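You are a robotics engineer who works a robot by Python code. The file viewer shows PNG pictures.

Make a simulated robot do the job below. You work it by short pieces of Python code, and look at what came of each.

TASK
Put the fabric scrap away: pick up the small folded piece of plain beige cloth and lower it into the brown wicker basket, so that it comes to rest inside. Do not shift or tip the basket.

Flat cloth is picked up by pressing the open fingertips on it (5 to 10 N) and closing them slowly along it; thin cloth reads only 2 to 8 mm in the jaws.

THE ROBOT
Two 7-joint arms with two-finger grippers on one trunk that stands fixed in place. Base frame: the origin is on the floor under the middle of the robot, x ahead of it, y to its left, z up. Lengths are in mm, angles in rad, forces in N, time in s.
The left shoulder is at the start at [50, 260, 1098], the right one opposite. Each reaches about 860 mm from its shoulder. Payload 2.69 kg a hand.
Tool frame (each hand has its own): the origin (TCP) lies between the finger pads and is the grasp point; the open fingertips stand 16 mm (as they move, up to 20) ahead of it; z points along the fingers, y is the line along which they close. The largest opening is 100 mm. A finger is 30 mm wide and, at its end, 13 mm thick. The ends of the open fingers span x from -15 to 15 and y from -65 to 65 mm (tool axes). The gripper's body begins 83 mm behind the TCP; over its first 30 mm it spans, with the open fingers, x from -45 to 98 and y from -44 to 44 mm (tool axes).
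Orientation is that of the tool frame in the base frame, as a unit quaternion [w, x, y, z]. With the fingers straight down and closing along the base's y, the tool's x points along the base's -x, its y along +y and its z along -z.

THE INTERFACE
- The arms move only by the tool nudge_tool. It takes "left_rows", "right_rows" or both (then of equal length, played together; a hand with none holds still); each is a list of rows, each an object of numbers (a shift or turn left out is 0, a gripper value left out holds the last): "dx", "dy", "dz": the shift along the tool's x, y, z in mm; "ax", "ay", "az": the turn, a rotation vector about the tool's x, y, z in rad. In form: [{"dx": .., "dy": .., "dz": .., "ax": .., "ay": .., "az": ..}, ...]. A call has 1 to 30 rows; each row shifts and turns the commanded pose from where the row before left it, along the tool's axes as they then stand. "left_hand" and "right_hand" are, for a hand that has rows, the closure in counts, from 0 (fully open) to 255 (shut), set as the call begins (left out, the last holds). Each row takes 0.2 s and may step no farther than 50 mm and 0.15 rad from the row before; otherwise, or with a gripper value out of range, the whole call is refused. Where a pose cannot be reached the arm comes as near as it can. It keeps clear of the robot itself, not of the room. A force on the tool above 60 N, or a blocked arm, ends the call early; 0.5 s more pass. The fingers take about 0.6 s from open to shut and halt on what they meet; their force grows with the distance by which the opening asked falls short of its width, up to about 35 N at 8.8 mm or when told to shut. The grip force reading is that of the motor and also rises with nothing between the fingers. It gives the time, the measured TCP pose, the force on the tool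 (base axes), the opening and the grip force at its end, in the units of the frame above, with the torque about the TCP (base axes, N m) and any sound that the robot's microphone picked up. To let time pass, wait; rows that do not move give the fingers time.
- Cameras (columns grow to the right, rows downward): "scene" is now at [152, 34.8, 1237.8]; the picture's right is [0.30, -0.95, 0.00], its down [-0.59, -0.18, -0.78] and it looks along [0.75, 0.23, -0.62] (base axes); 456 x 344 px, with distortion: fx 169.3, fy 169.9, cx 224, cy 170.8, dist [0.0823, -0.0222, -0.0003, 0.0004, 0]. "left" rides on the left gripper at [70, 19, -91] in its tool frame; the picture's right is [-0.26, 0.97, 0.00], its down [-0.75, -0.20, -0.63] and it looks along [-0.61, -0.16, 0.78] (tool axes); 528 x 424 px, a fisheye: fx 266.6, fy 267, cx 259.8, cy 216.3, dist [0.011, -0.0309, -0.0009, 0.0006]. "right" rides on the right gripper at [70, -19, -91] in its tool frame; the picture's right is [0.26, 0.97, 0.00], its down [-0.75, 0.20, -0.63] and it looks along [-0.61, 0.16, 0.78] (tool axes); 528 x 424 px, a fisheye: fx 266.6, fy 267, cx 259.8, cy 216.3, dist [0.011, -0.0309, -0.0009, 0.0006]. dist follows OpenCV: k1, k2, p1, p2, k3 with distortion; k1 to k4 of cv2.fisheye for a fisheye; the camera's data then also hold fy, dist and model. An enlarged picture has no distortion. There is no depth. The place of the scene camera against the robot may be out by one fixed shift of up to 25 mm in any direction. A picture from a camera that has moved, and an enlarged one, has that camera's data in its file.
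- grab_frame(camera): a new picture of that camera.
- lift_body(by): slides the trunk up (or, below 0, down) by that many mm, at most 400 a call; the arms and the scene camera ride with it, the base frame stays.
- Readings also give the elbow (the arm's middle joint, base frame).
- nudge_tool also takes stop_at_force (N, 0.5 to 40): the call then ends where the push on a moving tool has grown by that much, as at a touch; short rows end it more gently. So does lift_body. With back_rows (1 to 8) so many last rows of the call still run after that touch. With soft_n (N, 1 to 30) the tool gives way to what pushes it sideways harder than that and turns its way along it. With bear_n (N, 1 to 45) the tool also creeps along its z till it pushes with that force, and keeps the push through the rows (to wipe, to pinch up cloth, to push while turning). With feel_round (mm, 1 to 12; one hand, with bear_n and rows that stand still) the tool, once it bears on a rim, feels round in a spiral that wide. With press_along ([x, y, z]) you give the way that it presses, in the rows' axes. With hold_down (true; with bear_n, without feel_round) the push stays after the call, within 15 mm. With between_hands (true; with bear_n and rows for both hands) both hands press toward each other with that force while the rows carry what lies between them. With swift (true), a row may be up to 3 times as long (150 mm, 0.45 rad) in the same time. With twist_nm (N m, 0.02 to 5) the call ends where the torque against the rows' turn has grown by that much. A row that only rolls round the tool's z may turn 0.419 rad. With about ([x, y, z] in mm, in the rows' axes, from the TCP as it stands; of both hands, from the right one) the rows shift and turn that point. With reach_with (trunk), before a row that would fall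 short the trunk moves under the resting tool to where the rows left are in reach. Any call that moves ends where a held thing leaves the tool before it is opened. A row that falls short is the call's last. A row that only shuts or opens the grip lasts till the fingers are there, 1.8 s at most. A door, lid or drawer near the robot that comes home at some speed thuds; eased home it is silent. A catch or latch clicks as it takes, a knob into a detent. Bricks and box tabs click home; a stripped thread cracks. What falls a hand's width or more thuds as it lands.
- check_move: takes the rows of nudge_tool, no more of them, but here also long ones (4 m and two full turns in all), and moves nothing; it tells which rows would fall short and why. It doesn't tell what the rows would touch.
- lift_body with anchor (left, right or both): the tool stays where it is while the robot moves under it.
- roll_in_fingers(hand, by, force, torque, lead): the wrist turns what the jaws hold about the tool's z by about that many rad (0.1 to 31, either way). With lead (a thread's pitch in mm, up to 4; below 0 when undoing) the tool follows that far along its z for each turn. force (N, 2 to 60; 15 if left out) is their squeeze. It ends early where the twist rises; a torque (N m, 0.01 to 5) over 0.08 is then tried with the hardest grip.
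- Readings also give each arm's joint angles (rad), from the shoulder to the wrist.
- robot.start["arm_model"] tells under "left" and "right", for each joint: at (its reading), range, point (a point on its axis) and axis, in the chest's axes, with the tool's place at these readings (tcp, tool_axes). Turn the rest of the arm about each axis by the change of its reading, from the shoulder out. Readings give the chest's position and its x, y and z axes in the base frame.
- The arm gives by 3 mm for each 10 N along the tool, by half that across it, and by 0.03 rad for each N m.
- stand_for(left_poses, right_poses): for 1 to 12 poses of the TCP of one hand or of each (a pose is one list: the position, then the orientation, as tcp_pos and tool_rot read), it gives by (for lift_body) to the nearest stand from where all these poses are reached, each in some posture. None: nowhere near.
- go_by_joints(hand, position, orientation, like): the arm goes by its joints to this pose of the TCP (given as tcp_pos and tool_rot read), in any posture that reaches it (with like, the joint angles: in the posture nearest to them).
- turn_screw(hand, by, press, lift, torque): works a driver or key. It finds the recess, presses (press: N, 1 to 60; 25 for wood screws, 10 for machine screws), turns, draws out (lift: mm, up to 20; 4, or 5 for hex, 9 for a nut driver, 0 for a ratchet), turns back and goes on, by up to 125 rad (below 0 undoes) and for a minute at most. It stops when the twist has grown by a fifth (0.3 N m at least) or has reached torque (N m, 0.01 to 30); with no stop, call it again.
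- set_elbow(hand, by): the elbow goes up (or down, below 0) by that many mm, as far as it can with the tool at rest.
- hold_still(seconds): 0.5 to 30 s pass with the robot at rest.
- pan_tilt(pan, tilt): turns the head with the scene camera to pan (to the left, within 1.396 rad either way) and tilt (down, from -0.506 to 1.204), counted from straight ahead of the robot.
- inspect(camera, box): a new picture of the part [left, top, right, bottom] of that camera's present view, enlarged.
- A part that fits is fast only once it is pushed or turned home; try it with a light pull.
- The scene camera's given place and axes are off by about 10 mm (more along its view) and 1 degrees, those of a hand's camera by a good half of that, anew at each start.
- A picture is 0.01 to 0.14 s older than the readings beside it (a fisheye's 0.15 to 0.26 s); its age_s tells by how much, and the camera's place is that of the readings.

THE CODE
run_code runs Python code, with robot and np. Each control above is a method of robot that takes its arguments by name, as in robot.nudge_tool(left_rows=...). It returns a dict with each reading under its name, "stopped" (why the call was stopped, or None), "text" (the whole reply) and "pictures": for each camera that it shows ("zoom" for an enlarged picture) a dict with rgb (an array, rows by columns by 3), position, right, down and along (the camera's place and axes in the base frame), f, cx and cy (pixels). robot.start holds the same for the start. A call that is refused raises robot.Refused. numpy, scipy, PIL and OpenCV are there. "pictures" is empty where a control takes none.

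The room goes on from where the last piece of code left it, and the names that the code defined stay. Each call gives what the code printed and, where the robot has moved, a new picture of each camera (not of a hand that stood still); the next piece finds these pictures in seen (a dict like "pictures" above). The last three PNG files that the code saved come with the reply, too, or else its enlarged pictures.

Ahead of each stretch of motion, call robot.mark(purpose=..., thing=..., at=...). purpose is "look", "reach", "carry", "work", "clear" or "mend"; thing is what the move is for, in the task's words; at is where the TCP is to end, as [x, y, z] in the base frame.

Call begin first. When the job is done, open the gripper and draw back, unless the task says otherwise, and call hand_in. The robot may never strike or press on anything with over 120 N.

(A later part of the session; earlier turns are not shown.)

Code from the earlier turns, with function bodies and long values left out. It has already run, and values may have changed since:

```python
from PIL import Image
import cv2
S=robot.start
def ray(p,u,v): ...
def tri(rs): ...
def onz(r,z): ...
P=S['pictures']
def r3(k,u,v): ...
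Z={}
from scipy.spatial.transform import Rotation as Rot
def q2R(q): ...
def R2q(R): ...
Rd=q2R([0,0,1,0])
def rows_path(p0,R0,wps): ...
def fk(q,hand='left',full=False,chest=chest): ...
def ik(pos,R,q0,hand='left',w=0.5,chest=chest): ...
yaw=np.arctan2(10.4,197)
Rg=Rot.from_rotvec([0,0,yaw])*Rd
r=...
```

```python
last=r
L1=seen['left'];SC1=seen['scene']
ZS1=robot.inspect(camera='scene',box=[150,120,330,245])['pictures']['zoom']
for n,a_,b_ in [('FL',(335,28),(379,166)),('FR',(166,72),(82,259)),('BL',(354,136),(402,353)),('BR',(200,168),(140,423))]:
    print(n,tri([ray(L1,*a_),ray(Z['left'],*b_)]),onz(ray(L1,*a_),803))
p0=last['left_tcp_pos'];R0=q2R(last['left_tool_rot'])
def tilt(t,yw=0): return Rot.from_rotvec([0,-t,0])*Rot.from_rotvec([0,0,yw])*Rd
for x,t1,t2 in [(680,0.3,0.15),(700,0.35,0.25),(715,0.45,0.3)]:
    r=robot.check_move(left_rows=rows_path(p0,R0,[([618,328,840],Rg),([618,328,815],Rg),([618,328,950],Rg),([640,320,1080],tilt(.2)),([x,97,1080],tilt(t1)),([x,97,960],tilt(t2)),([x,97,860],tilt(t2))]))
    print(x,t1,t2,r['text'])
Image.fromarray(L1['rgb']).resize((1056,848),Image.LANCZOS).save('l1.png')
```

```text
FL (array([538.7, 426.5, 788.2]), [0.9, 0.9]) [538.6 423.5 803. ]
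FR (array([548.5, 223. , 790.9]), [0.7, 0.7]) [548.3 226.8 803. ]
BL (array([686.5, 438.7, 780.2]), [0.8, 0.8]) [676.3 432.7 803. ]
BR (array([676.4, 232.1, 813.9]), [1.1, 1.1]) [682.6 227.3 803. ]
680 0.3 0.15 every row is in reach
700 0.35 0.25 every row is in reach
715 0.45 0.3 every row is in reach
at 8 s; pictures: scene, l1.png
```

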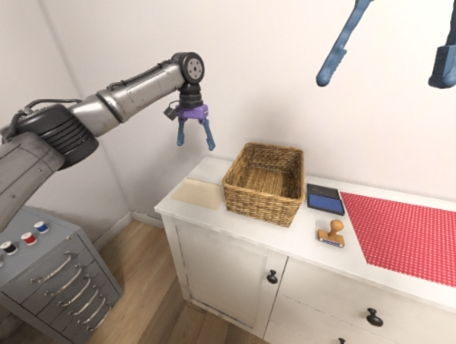

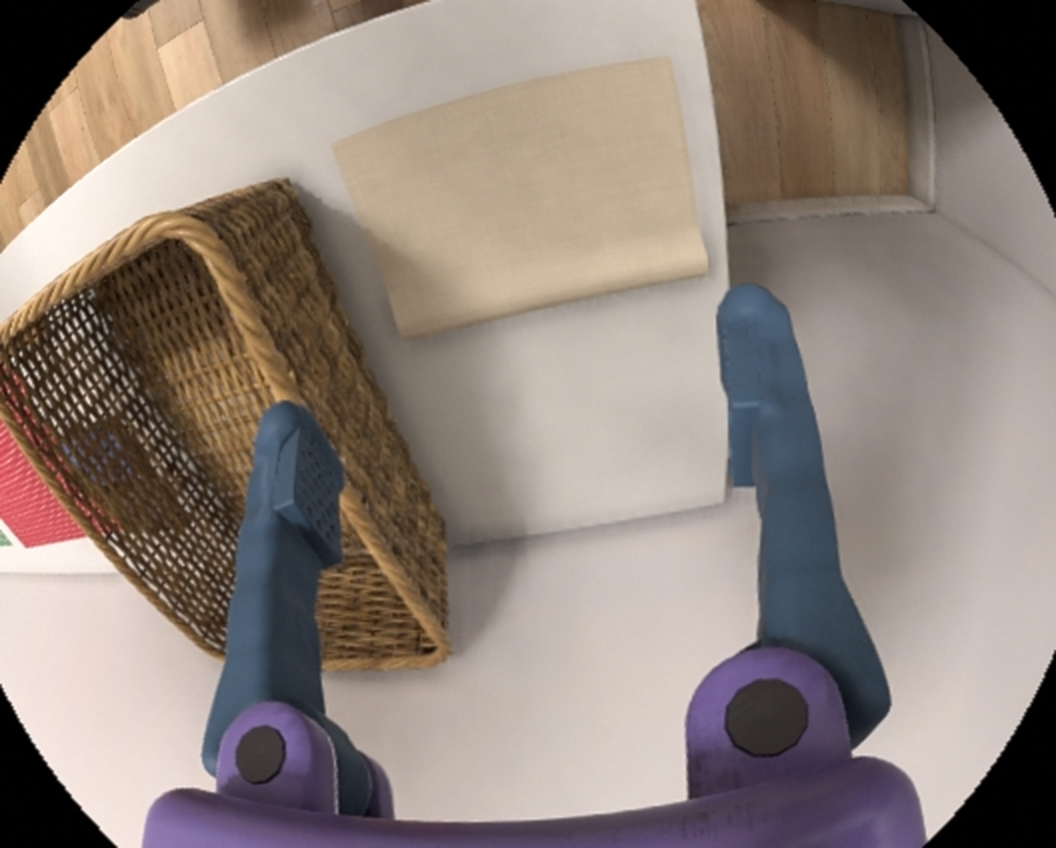

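```python
from scipy.spatial.transform import Slerp
def line(p0,R0,p1,R1,n):
    p0=np.array(p0,float);p1=np.array(p1,float)
    sl=Slerp([0,1],Rot.concatenate([R0,R1]))
    s=np.linspace(0,1,n+1)[1:];s=.5*s+.5*(3*s**2-2*s**3)
    return [(p0+(p1-p0)*k,sl(min(k,1))) for k in s]
robot.mark(purpose='reach',thing='folded beige cloth',at=[620,329,817])
r=robot.nudge_tool(left_rows=rows_path(p0,R0,line(p0,R0,[620,329,840],Rg,6)),left_hand=35)
print(r['left_tcp_pos'],r['left_force'],r['left_width'],r['stopped'])
r=robot.nudge_tool(left_rows=[dict(dz=4)]*3+[dict(dz=2.5)]*12,stop_at_force=3)
print(r['text']);last=r
```

```text
[620.9, 329.7, 839.5] [0.0, -0.3, -0.5] 86.3 None
clock: 11.7
left_tcp_pos: [619.6, 330.9, 820.2]
left_tool_rot: [0.0, -0.025, 1.0, 0.003]
left_force: [0.2, -0.5, 0.2]
left_ft_torque: [-0.06, 0.02, -0.02]
left_width: 86.3
left_finger_force: 0.2
left_joint angles: [1.339, 0.642, -1.365, 1.079, 1.368, -1.543, 0.473]
left_elbow: [323.9, 442.6, 1037.4]
right_tcp_pos: [441.8, -38.7, 1229.1]
right_tool_rot: [0.0, 0.0, 1.0, 0.0]
right_force: [0.8, 0.1, 0.9]
right_ft_torque: [-0.02, -0.02, 0.04]
right_width: 100.0
right_finger_force: 0.1
right_joint angles: [2.189, 0.168, -1.419, 1.176, -1.061, 2.005, -1.969]
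right_elbow: [317.5, -292.9, 1290.1]
left joints allow a turn about the tool's z of: [3.491, -2.443]
trunk travel left (down, up): [-156.0, 166.0]
chest position: [0.3, -1.0, 1099.9]
chest axes: [[1.0, 0.0, 0.0001], [0.0, 1.0, 0.0], [-0.0001, 0.0, 1.0]]
head pan, tilt: [0.379, 0.578]
stopped in row 8 (left hand): the force on the tool changed by as much as was asked; the commanded pose now lies on the row's line, as far along as the tool got
at 12 s; pictures: scene, left
```

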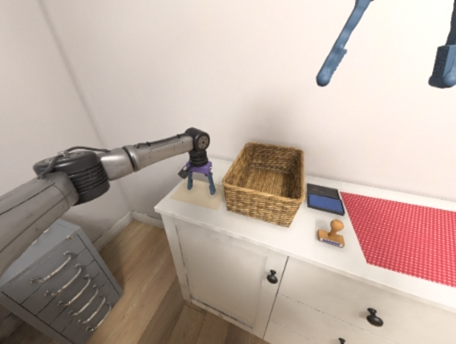

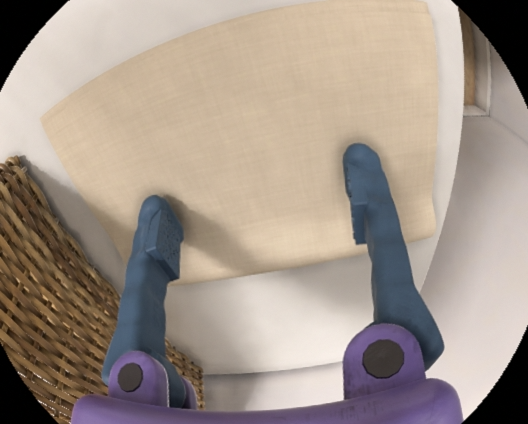

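```python
def show(r): print(r['clock'],r['left_tcp_pos'],r['left_force'],r['left_width'],r['left_finger_force'],r['stopped'])
robot.mark(purpose='work',thing='pinch up the folded beige cloth',at=[620,330,817])
r=robot.nudge_tool(left_rows=[{}]*3,bear_n=7);show(r)
for c in (65,95,125,155,185,215):
    r=robot.nudge_tool(left_rows=[{}],left_hand=c,bear_n=7);show(r)
r=robot.nudge_tool(left_rows=[{}]*3,left_hand=255,bear_n=7);show(r)
print(r['text']);last=r
```

```text
12.4 [619.8, 330.7, 819.7] [-1.5, 1.0, 5.6] 86.3 0.2 None
13.5 [619.7, 329.1, 821.0] [0.3, -0.9, 7.2] 72.1 2.2 None
14.2 [619.7, 329.2, 821.4] [1.4, 0.2, 7.5] 62.8 1.3 None
15.1 [620.4, 329.5, 821.8] [-1.1, 0.0, 6.9] 51.5 0.6 None
16.0 [620.5, 329.9, 821.7] [-0.5, -0.5, 6.8] 38.7 0.6 None
21.2 [619.8, 330.6, 821.7] [-0.6, -0.7, 7.6] 26.1 0.7 None
26.6 [620.0, 328.7, 818.9] [1.6, 0.1, 8.5] 15.8 0.0 None
28.1 [619.9, 330.1, 818.5] [0.8, 0.9, 7.3] 2.3 35.3 None
clock: 28.1
left_tcp_pos: [619.9, 330.1, 818.5]
left_tool_rot: [0.002, -0.029, 1.0, 0.001]
left_force: [0.8, 0.9, 7.3]
left_mean force: [0.34, 0.43, 6.37]
left_ft_torque: [-0.03, -0.02, -0.01]
left_width: 2.3
left_finger_force: 35.3
left_joint angles: [1.326, 0.639, -1.347, 1.075, 1.36, -1.541, 0.475]
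left_elbow: [319.8, 440.6, 1038.6]
right_tcp_pos: [442.7, -38.8, 1229.5]
right_tool_rot: [0.0, 0.0, 1.0, 0.0]
right_force: [-0.4, 0.3, -0.4]
right_mean force: [-0.02, -0.17, -0.26]
right_ft_torque: [0.0, -0.01, 0.02]
right_width: 100.0
right_finger_force: 0.1
right_joint angles: [2.189, 0.168, -1.419, 1.176, -1.061, 2.005, -1.969]
right_elbow: [317.5, -292.9, 1290.1]
left joints allow a turn about the tool's z of: [3.491, -2.618]
trunk travel left (down, up): [-156.0, 166.0]
chest position: [-0.4, -1.6, 1099.0]
chest axes: [[1.0, 0.0, 0.0007], [0.0, 1.0, 0.0005], [-0.0007, -0.0005, 1.0]]
head pan, tilt: [0.379, 0.578]
at 28 s; pictures: scene, left
```

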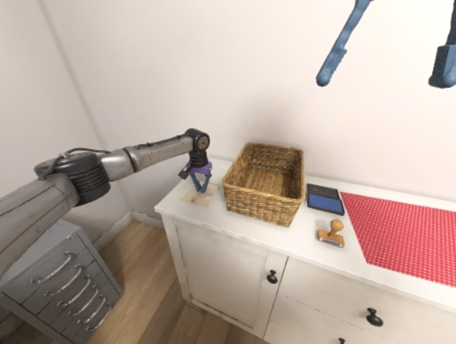

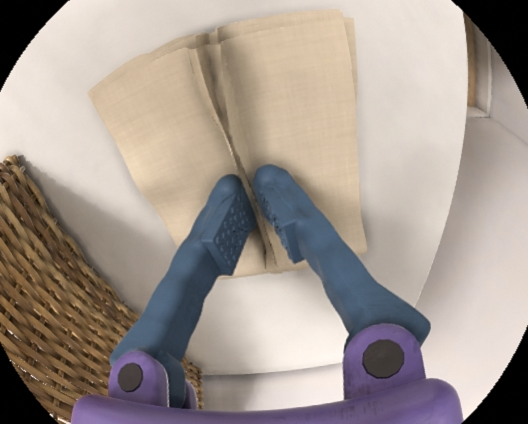

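```python
p0=last['left_tcp_pos'];R0=q2R(last['left_tool_rot'])
robot.mark(purpose='carry',thing='folded beige cloth',at=[630,322,1050])
zs=[826,842,868,902,940,978,1012,1037,1050]
wps=[]
for z in zs:
    k=max(0,(z-868)/(1050-868))
    wps.append(([620+10*k*k,330-8*k*k,z],tilt(0.12*k,yaw)))
r=robot.nudge_tool(left_rows=rows_path(p0,R0,wps));show(r);last=r
ZS2=robot.inspect(camera='scene',box=[150,90,320,230])['pictures']['zoom']
```

```text
30.4 [630.4, 322.8, 1046.3] [0.9, -3.8, -0.6] 2.3 34.8 None
at 31 s; pictures: scene, left, 042_zoom.png
```

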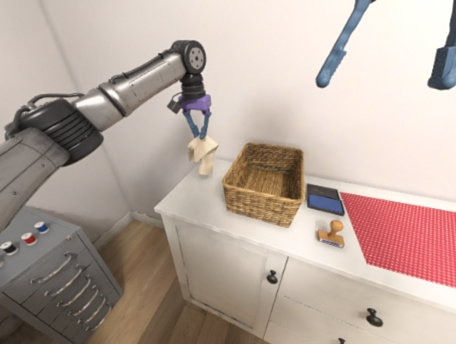

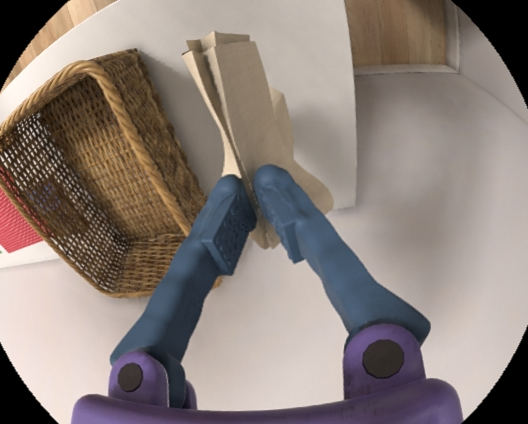

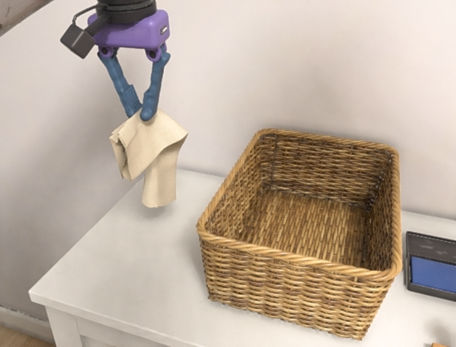

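```python
ZS3=robot.inspect(camera='scene',box=[170,120,240,190])['pictures']['zoom']
L2=robot.grab_frame(camera='left')['pictures']['left']
for n,uv in [('tip',(147,121)),('lowL',(145,206)),('lowR',(175,200)),('near',(125,179))]:
    o,d=ray(ZS2,*uv)
    print(n,[(o+d*(y-o[1])/d[1]).round() for y in (300,323,350)])
print(tri([ray(ZS2,148,207),ray(L2,283,93)]),tri([ray(ZS2,175,200),ray(L2,283,93)]))
print('rim FL',tri([r3('right',1118,540),r3('left',690,512),ray(L2,88,66),ray(L1,90,112)]))
print('rim BL',tri([r3('right',935,866),r3('left',832,874),ray(L1,221,327)]))
for uv in [(640,530),(700,545),(825,865),(590,900)]: print(onz(r3('left',*uv),927))
for uv in [(800,458),(762,475),(1100,545),(680,825),(925,858)]: print(onz(r3('right',*uv),927))
```

```text
tip [array([ 604.,  300., 1036.]), array([ 645.,  323., 1017.]), array([692., 350., 994.])]
lowL [array([581., 300., 919.]), array([619., 323., 889.]), array([664., 350., 854.])]
lowR [array([676., 300., 871.]), array([723., 323., 837.]), array([779., 350., 797.])]
near [array([539., 300., 986.]), array([574., 323., 962.]), array([615., 350., 933.])]
(array([650.5, 343.1, 860.6]), [6.1, 6.1]) (array([660.5, 323.7, 867.4]), [28.6, 28.6])
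rim FL (array([546.9, 202.2, 927.3]), [0.5, 5.1, 2.6, 3.0])
rim BL (array([869.6, 211.1, 931.6]), [0.8, 0.9, 0.5])
[545.9 176.5 927. ]
[563.5 204.8 927. ]
[861.6 206.6 927. ]
[867.    2.2 927. ]
[550.6   2.4 927. ]
[565.9 -14.8 927. ]
[553.3 192.6 927. ]
[874.3  -4.1 927. ]
[867.7 201.8 927. ]
at 34 s; pictures: 044_zoom.png
```

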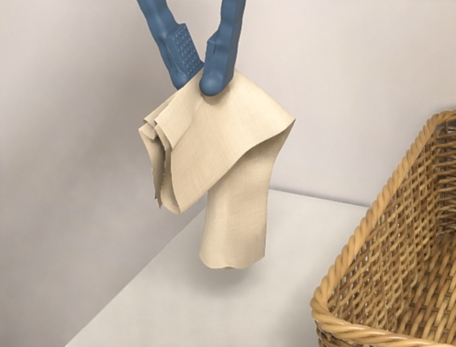

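```python
from scipy.interpolate import PchipInterpolator
p0=np.array(last['left_tcp_pos']);R0=q2R(last['left_tool_rot'])
K=np.array([[*p0,0.12,yaw],[640,314,1110,0.25,yaw],[658,280,1152,0.37,0.03],[680,210,1160,0.46,0.0],[700,130,1155,0.51,0],[710,92,1135,0.52,0]])
def spline(K,n):
    d=np.r_[0,np.cumsum(np.linalg.norm(np.diff(K[:,:3],axis=0),axis=1))];f=PchipInterpolator(d/d[-1],K)
    s=np.linspace(0,1,n+1)[1:];s=.25*s+.75*(3*s**2-2*s**3)
    return [(v[:3],tilt(v[3],v[4])) for v in f(s)]
wps=spline(K,15)
c=robot.check_move(left_rows=rows_path(p0,R0,wps+[([728,92,1000],tilt(.42)),([728,94,865],tilt(.34))]))
print(c['text'])
if 'every row is in reach' in c['text']:
    robot.mark(purpose='carry',thing='folded beige cloth to the wicker basket',at=[710,92,1135])
    r=robot.nudge_tool(left_rows=rows_path(p0,R0,wps));show(r);last=r
    ZS4=robot.inspect(camera='scene',box=[190,70,350,230])['pictures']['zoom']
```

```text
every row is in reach
40.1 [709.5, 90.2, 1134.5] [0.2, 0.5, -0.5] 2.3 34.7 None
at 40 s; pictures: scene, left, 048_zoom.png
```

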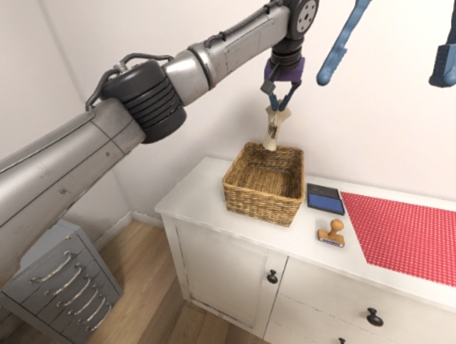

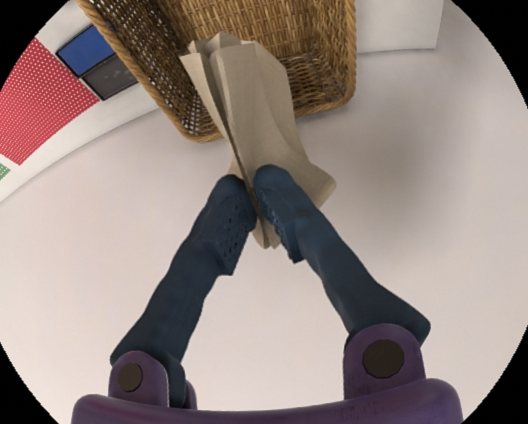

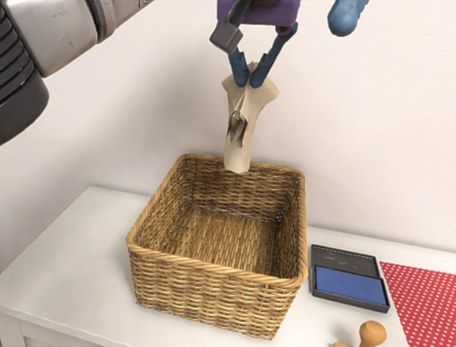

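```python
L3=seen['left']
print('flap',tri([ray(ZS4,224,167),ray(L3,285,68)]))
print('tip',tri([ray(ZS4,248,84),ray(L3,250,178)]))
print('rimBL',tri([r3('right',935,866),r3('left',832,874),ray(L3,348,99)]),onz(ray(L3,348,99),929),onz(ray(L3,192,138),929))
# camera housing, seen in the first lifted view
for uv in [(60,40),(85,58),(96,45),(73,22)]:
    o,d=ray(ZS2,*uv)
    for y in (325,355):
        X=o+d*(y-o[1])/d[1];print(uv,y,tilt(.12,yaw).inv().apply(X-np.array([630.4,322.8,1046.3])).round())
print(robot.check_move(left_rows=rows_path(last['left_tcp_pos'],q2R(last['left_tool_rot']),[([728,96,1000],tilt(.42)),([735,97,868],tilt(.34))]))['text'])
```

```text
flap (array([775.2, 119.8, 959.6]), [4.1, 4.1])
tip (array([ 697.7,   90.6, 1122.3]), [1.4, 1.4])
rimBL (array([871.5, 208.2, 929.7]), [4.2, 1.7, 5.6]) [870.8 202.4 929. ] [872.6 -20.3 929. ]
(60, 40) 325 [ 122.    9. -126.]
(60, 40) 355 [  85.   37. -111.]
(85, 58) 325 [ 91.   7. -97.]
(85, 58) 355 [ 51.  35. -79.]
(96, 45) 325 [  68.    6. -102.]
(96, 45) 355 [ 25.  34. -85.]
(73, 22) 325 [  97.    7. -135.]
(73, 22) 355 [  58.   35. -121.]
every row is in reach
at 43 s; pictures: scene
```

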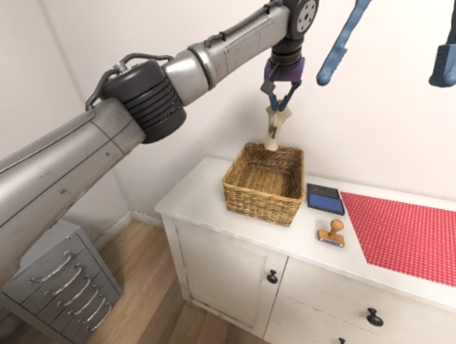

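```python
p0=np.array(last['left_tcp_pos']);R0=q2R(last['left_tool_rot'])
K=np.array([[*p0,0.52,0],[714,92,1060,0.42,0],[716,93,990,0.34,0],[714,94,890,0.28,0]])
robot.mark(purpose='carry',thing='folded beige cloth into the wicker basket',at=[716,94,862])
r=robot.nudge_tool(left_rows=rows_path(p0,R0,spline(K,12)));show(r)
if r['stopped'] is None:
    Rt=tilt(.28)
    r=robot.nudge_tool(left_rows=rows_path([714,94,890],Rt,[([714+2*k,94,890-28*k],Rt) for k in np.linspace(0,1,7)[1:]]),stop_at_force=3);show(r)
last=r
ZS5=robot.inspect(camera='scene',box=[205,120,325,230])['pictures']['zoom']
```

```text
45.5 [713.5, 94.0, 888.2] [0.2, 0.3, 0.3] 2.3 34.8 None
47.3 [716.6, 93.3, 860.1] [0.1, 0.8, 0.7] 2.3 34.4 None
at 48 s; pictures: scene, left, 054_zoom.png
```

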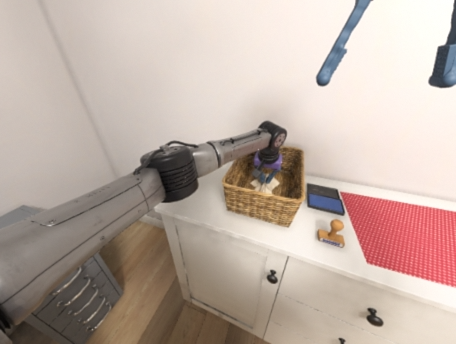

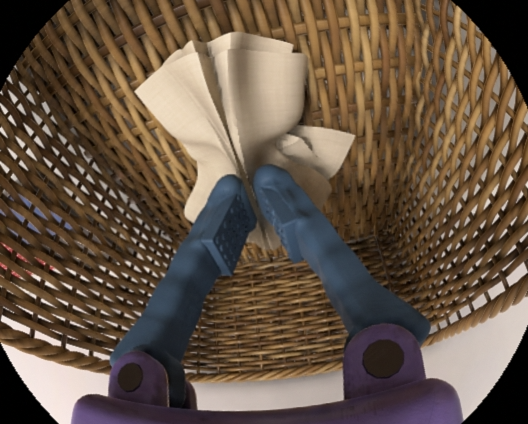

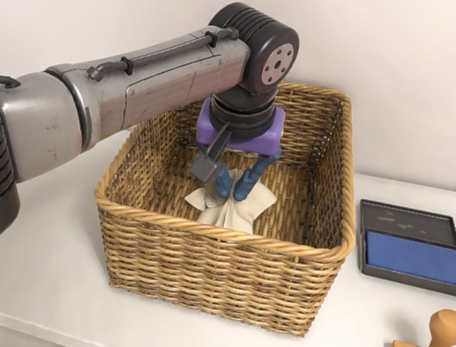

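```python
robot.mark(purpose='clear',thing='folded beige cloth in the wicker basket',at=[620,200,1090])
r=robot.nudge_tool(left_rows=[{}]*3,left_hand=90);show(r)
K=np.array([[716,94,862,0.28,0],[708,95,930,0.3,0],[695,100,1000,0.33,0]])
r=robot.nudge_tool(left_rows=rows_path(K[0,:3],tilt(.28),spline(K,6)));show(r);last=r
ZS6=robot.inspect(camera='scene',box=[205,110,325,230])['pictures']['zoom']
```

```text
49.2 [716.7, 93.5, 860.4] [0.1, 0.0, -0.1] 64.9 0.1 None
51.0 [695.5, 100.2, 999.8] [1.0, 0.4, 0.5] 64.9 0.0 None
at 51 s; pictures: scene, left, 058_zoom.png
```

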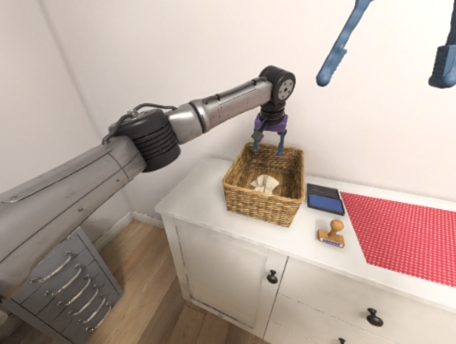

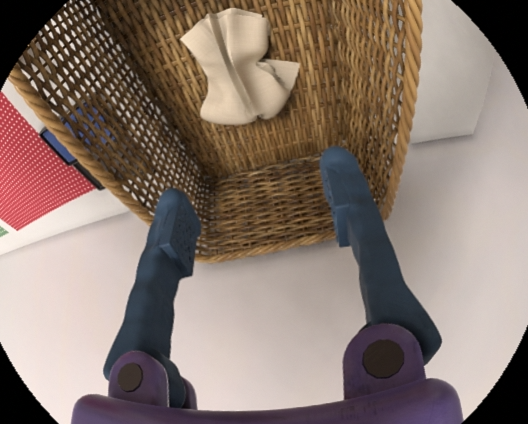

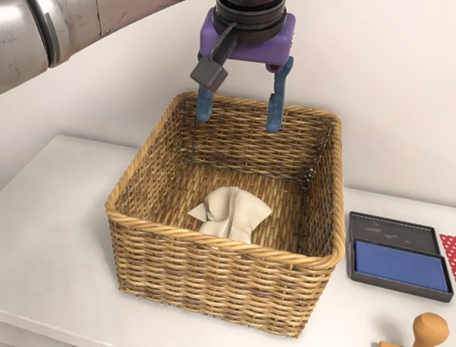

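```python
K=np.array([[695,100,1000,0.33,0],[665,135,1055,0.34,0],[620,200,1090,0.33,0]])
r=robot.nudge_tool(left_rows=rows_path(K[0,:3],tilt(.33),spline(K,6)),left_hand=0);show(r);last=r
ZS7=robot.inspect(camera='scene',box=[150,120,330,245])['pictures']['zoom']
Image.fromarray(np.hstack([ZS1['rgb'],ZS7['rgb'],cv2.absdiff(ZS1['rgb'],ZS7['rgb'])])).save('cmp.png')
R7=robot.grab_frame(camera='right')['pictures']['right']
Image.fromarray(np.hstack([P['right']['rgb'],R7['rgb']])).save('cmp_r.png')
```

```text
52.6 [620.9, 201.6, 1087.7] [-0.7, 0.2, -0.1] 100.2 0.1 None
at 53 s; pictures: scene, left, cmp.png, cmp_r.png
```

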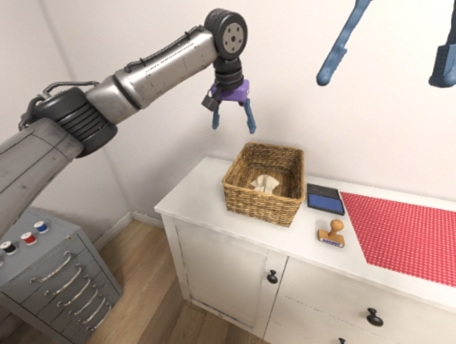

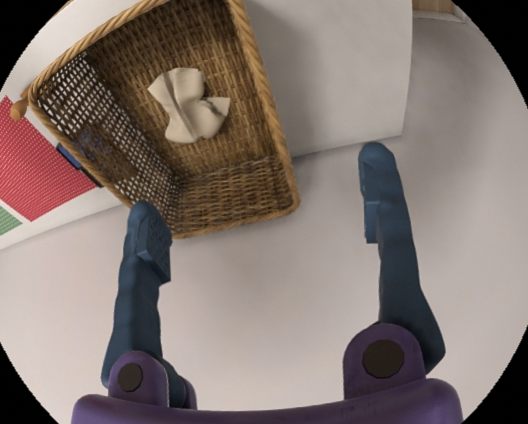

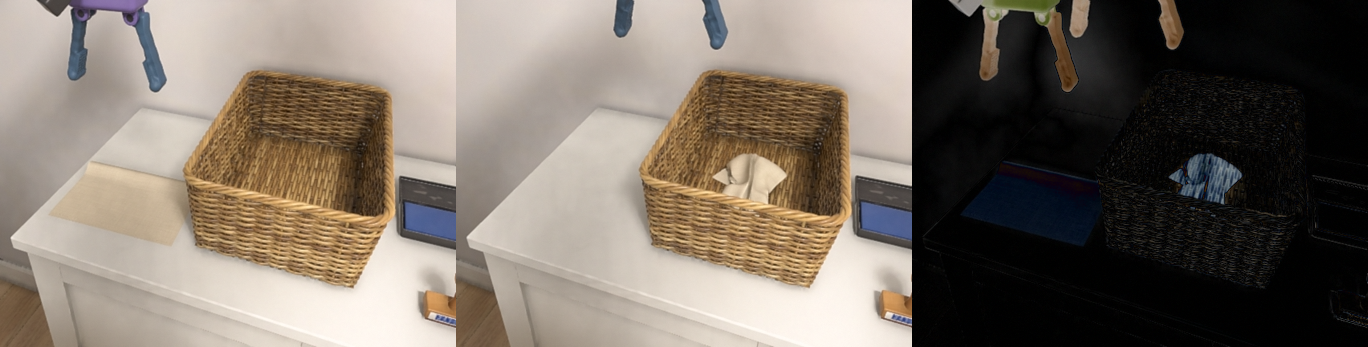

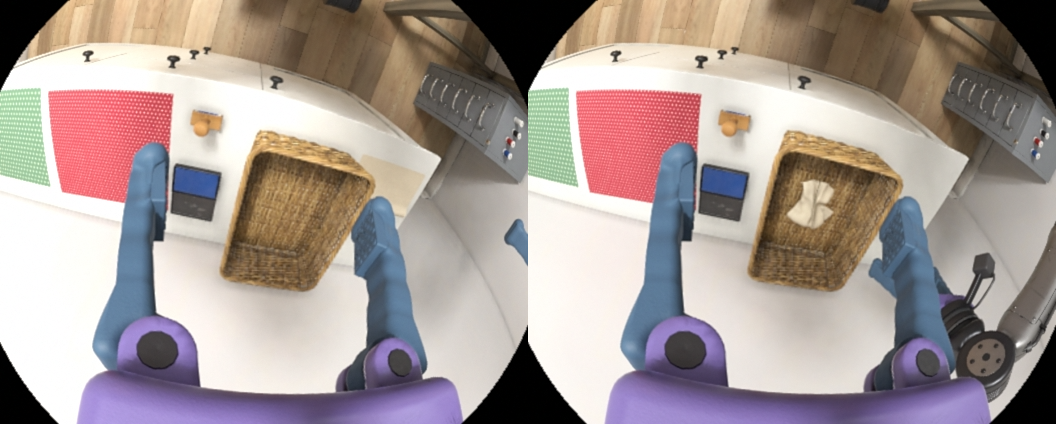

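Request:
hand_in()

```text
Handed in.
```

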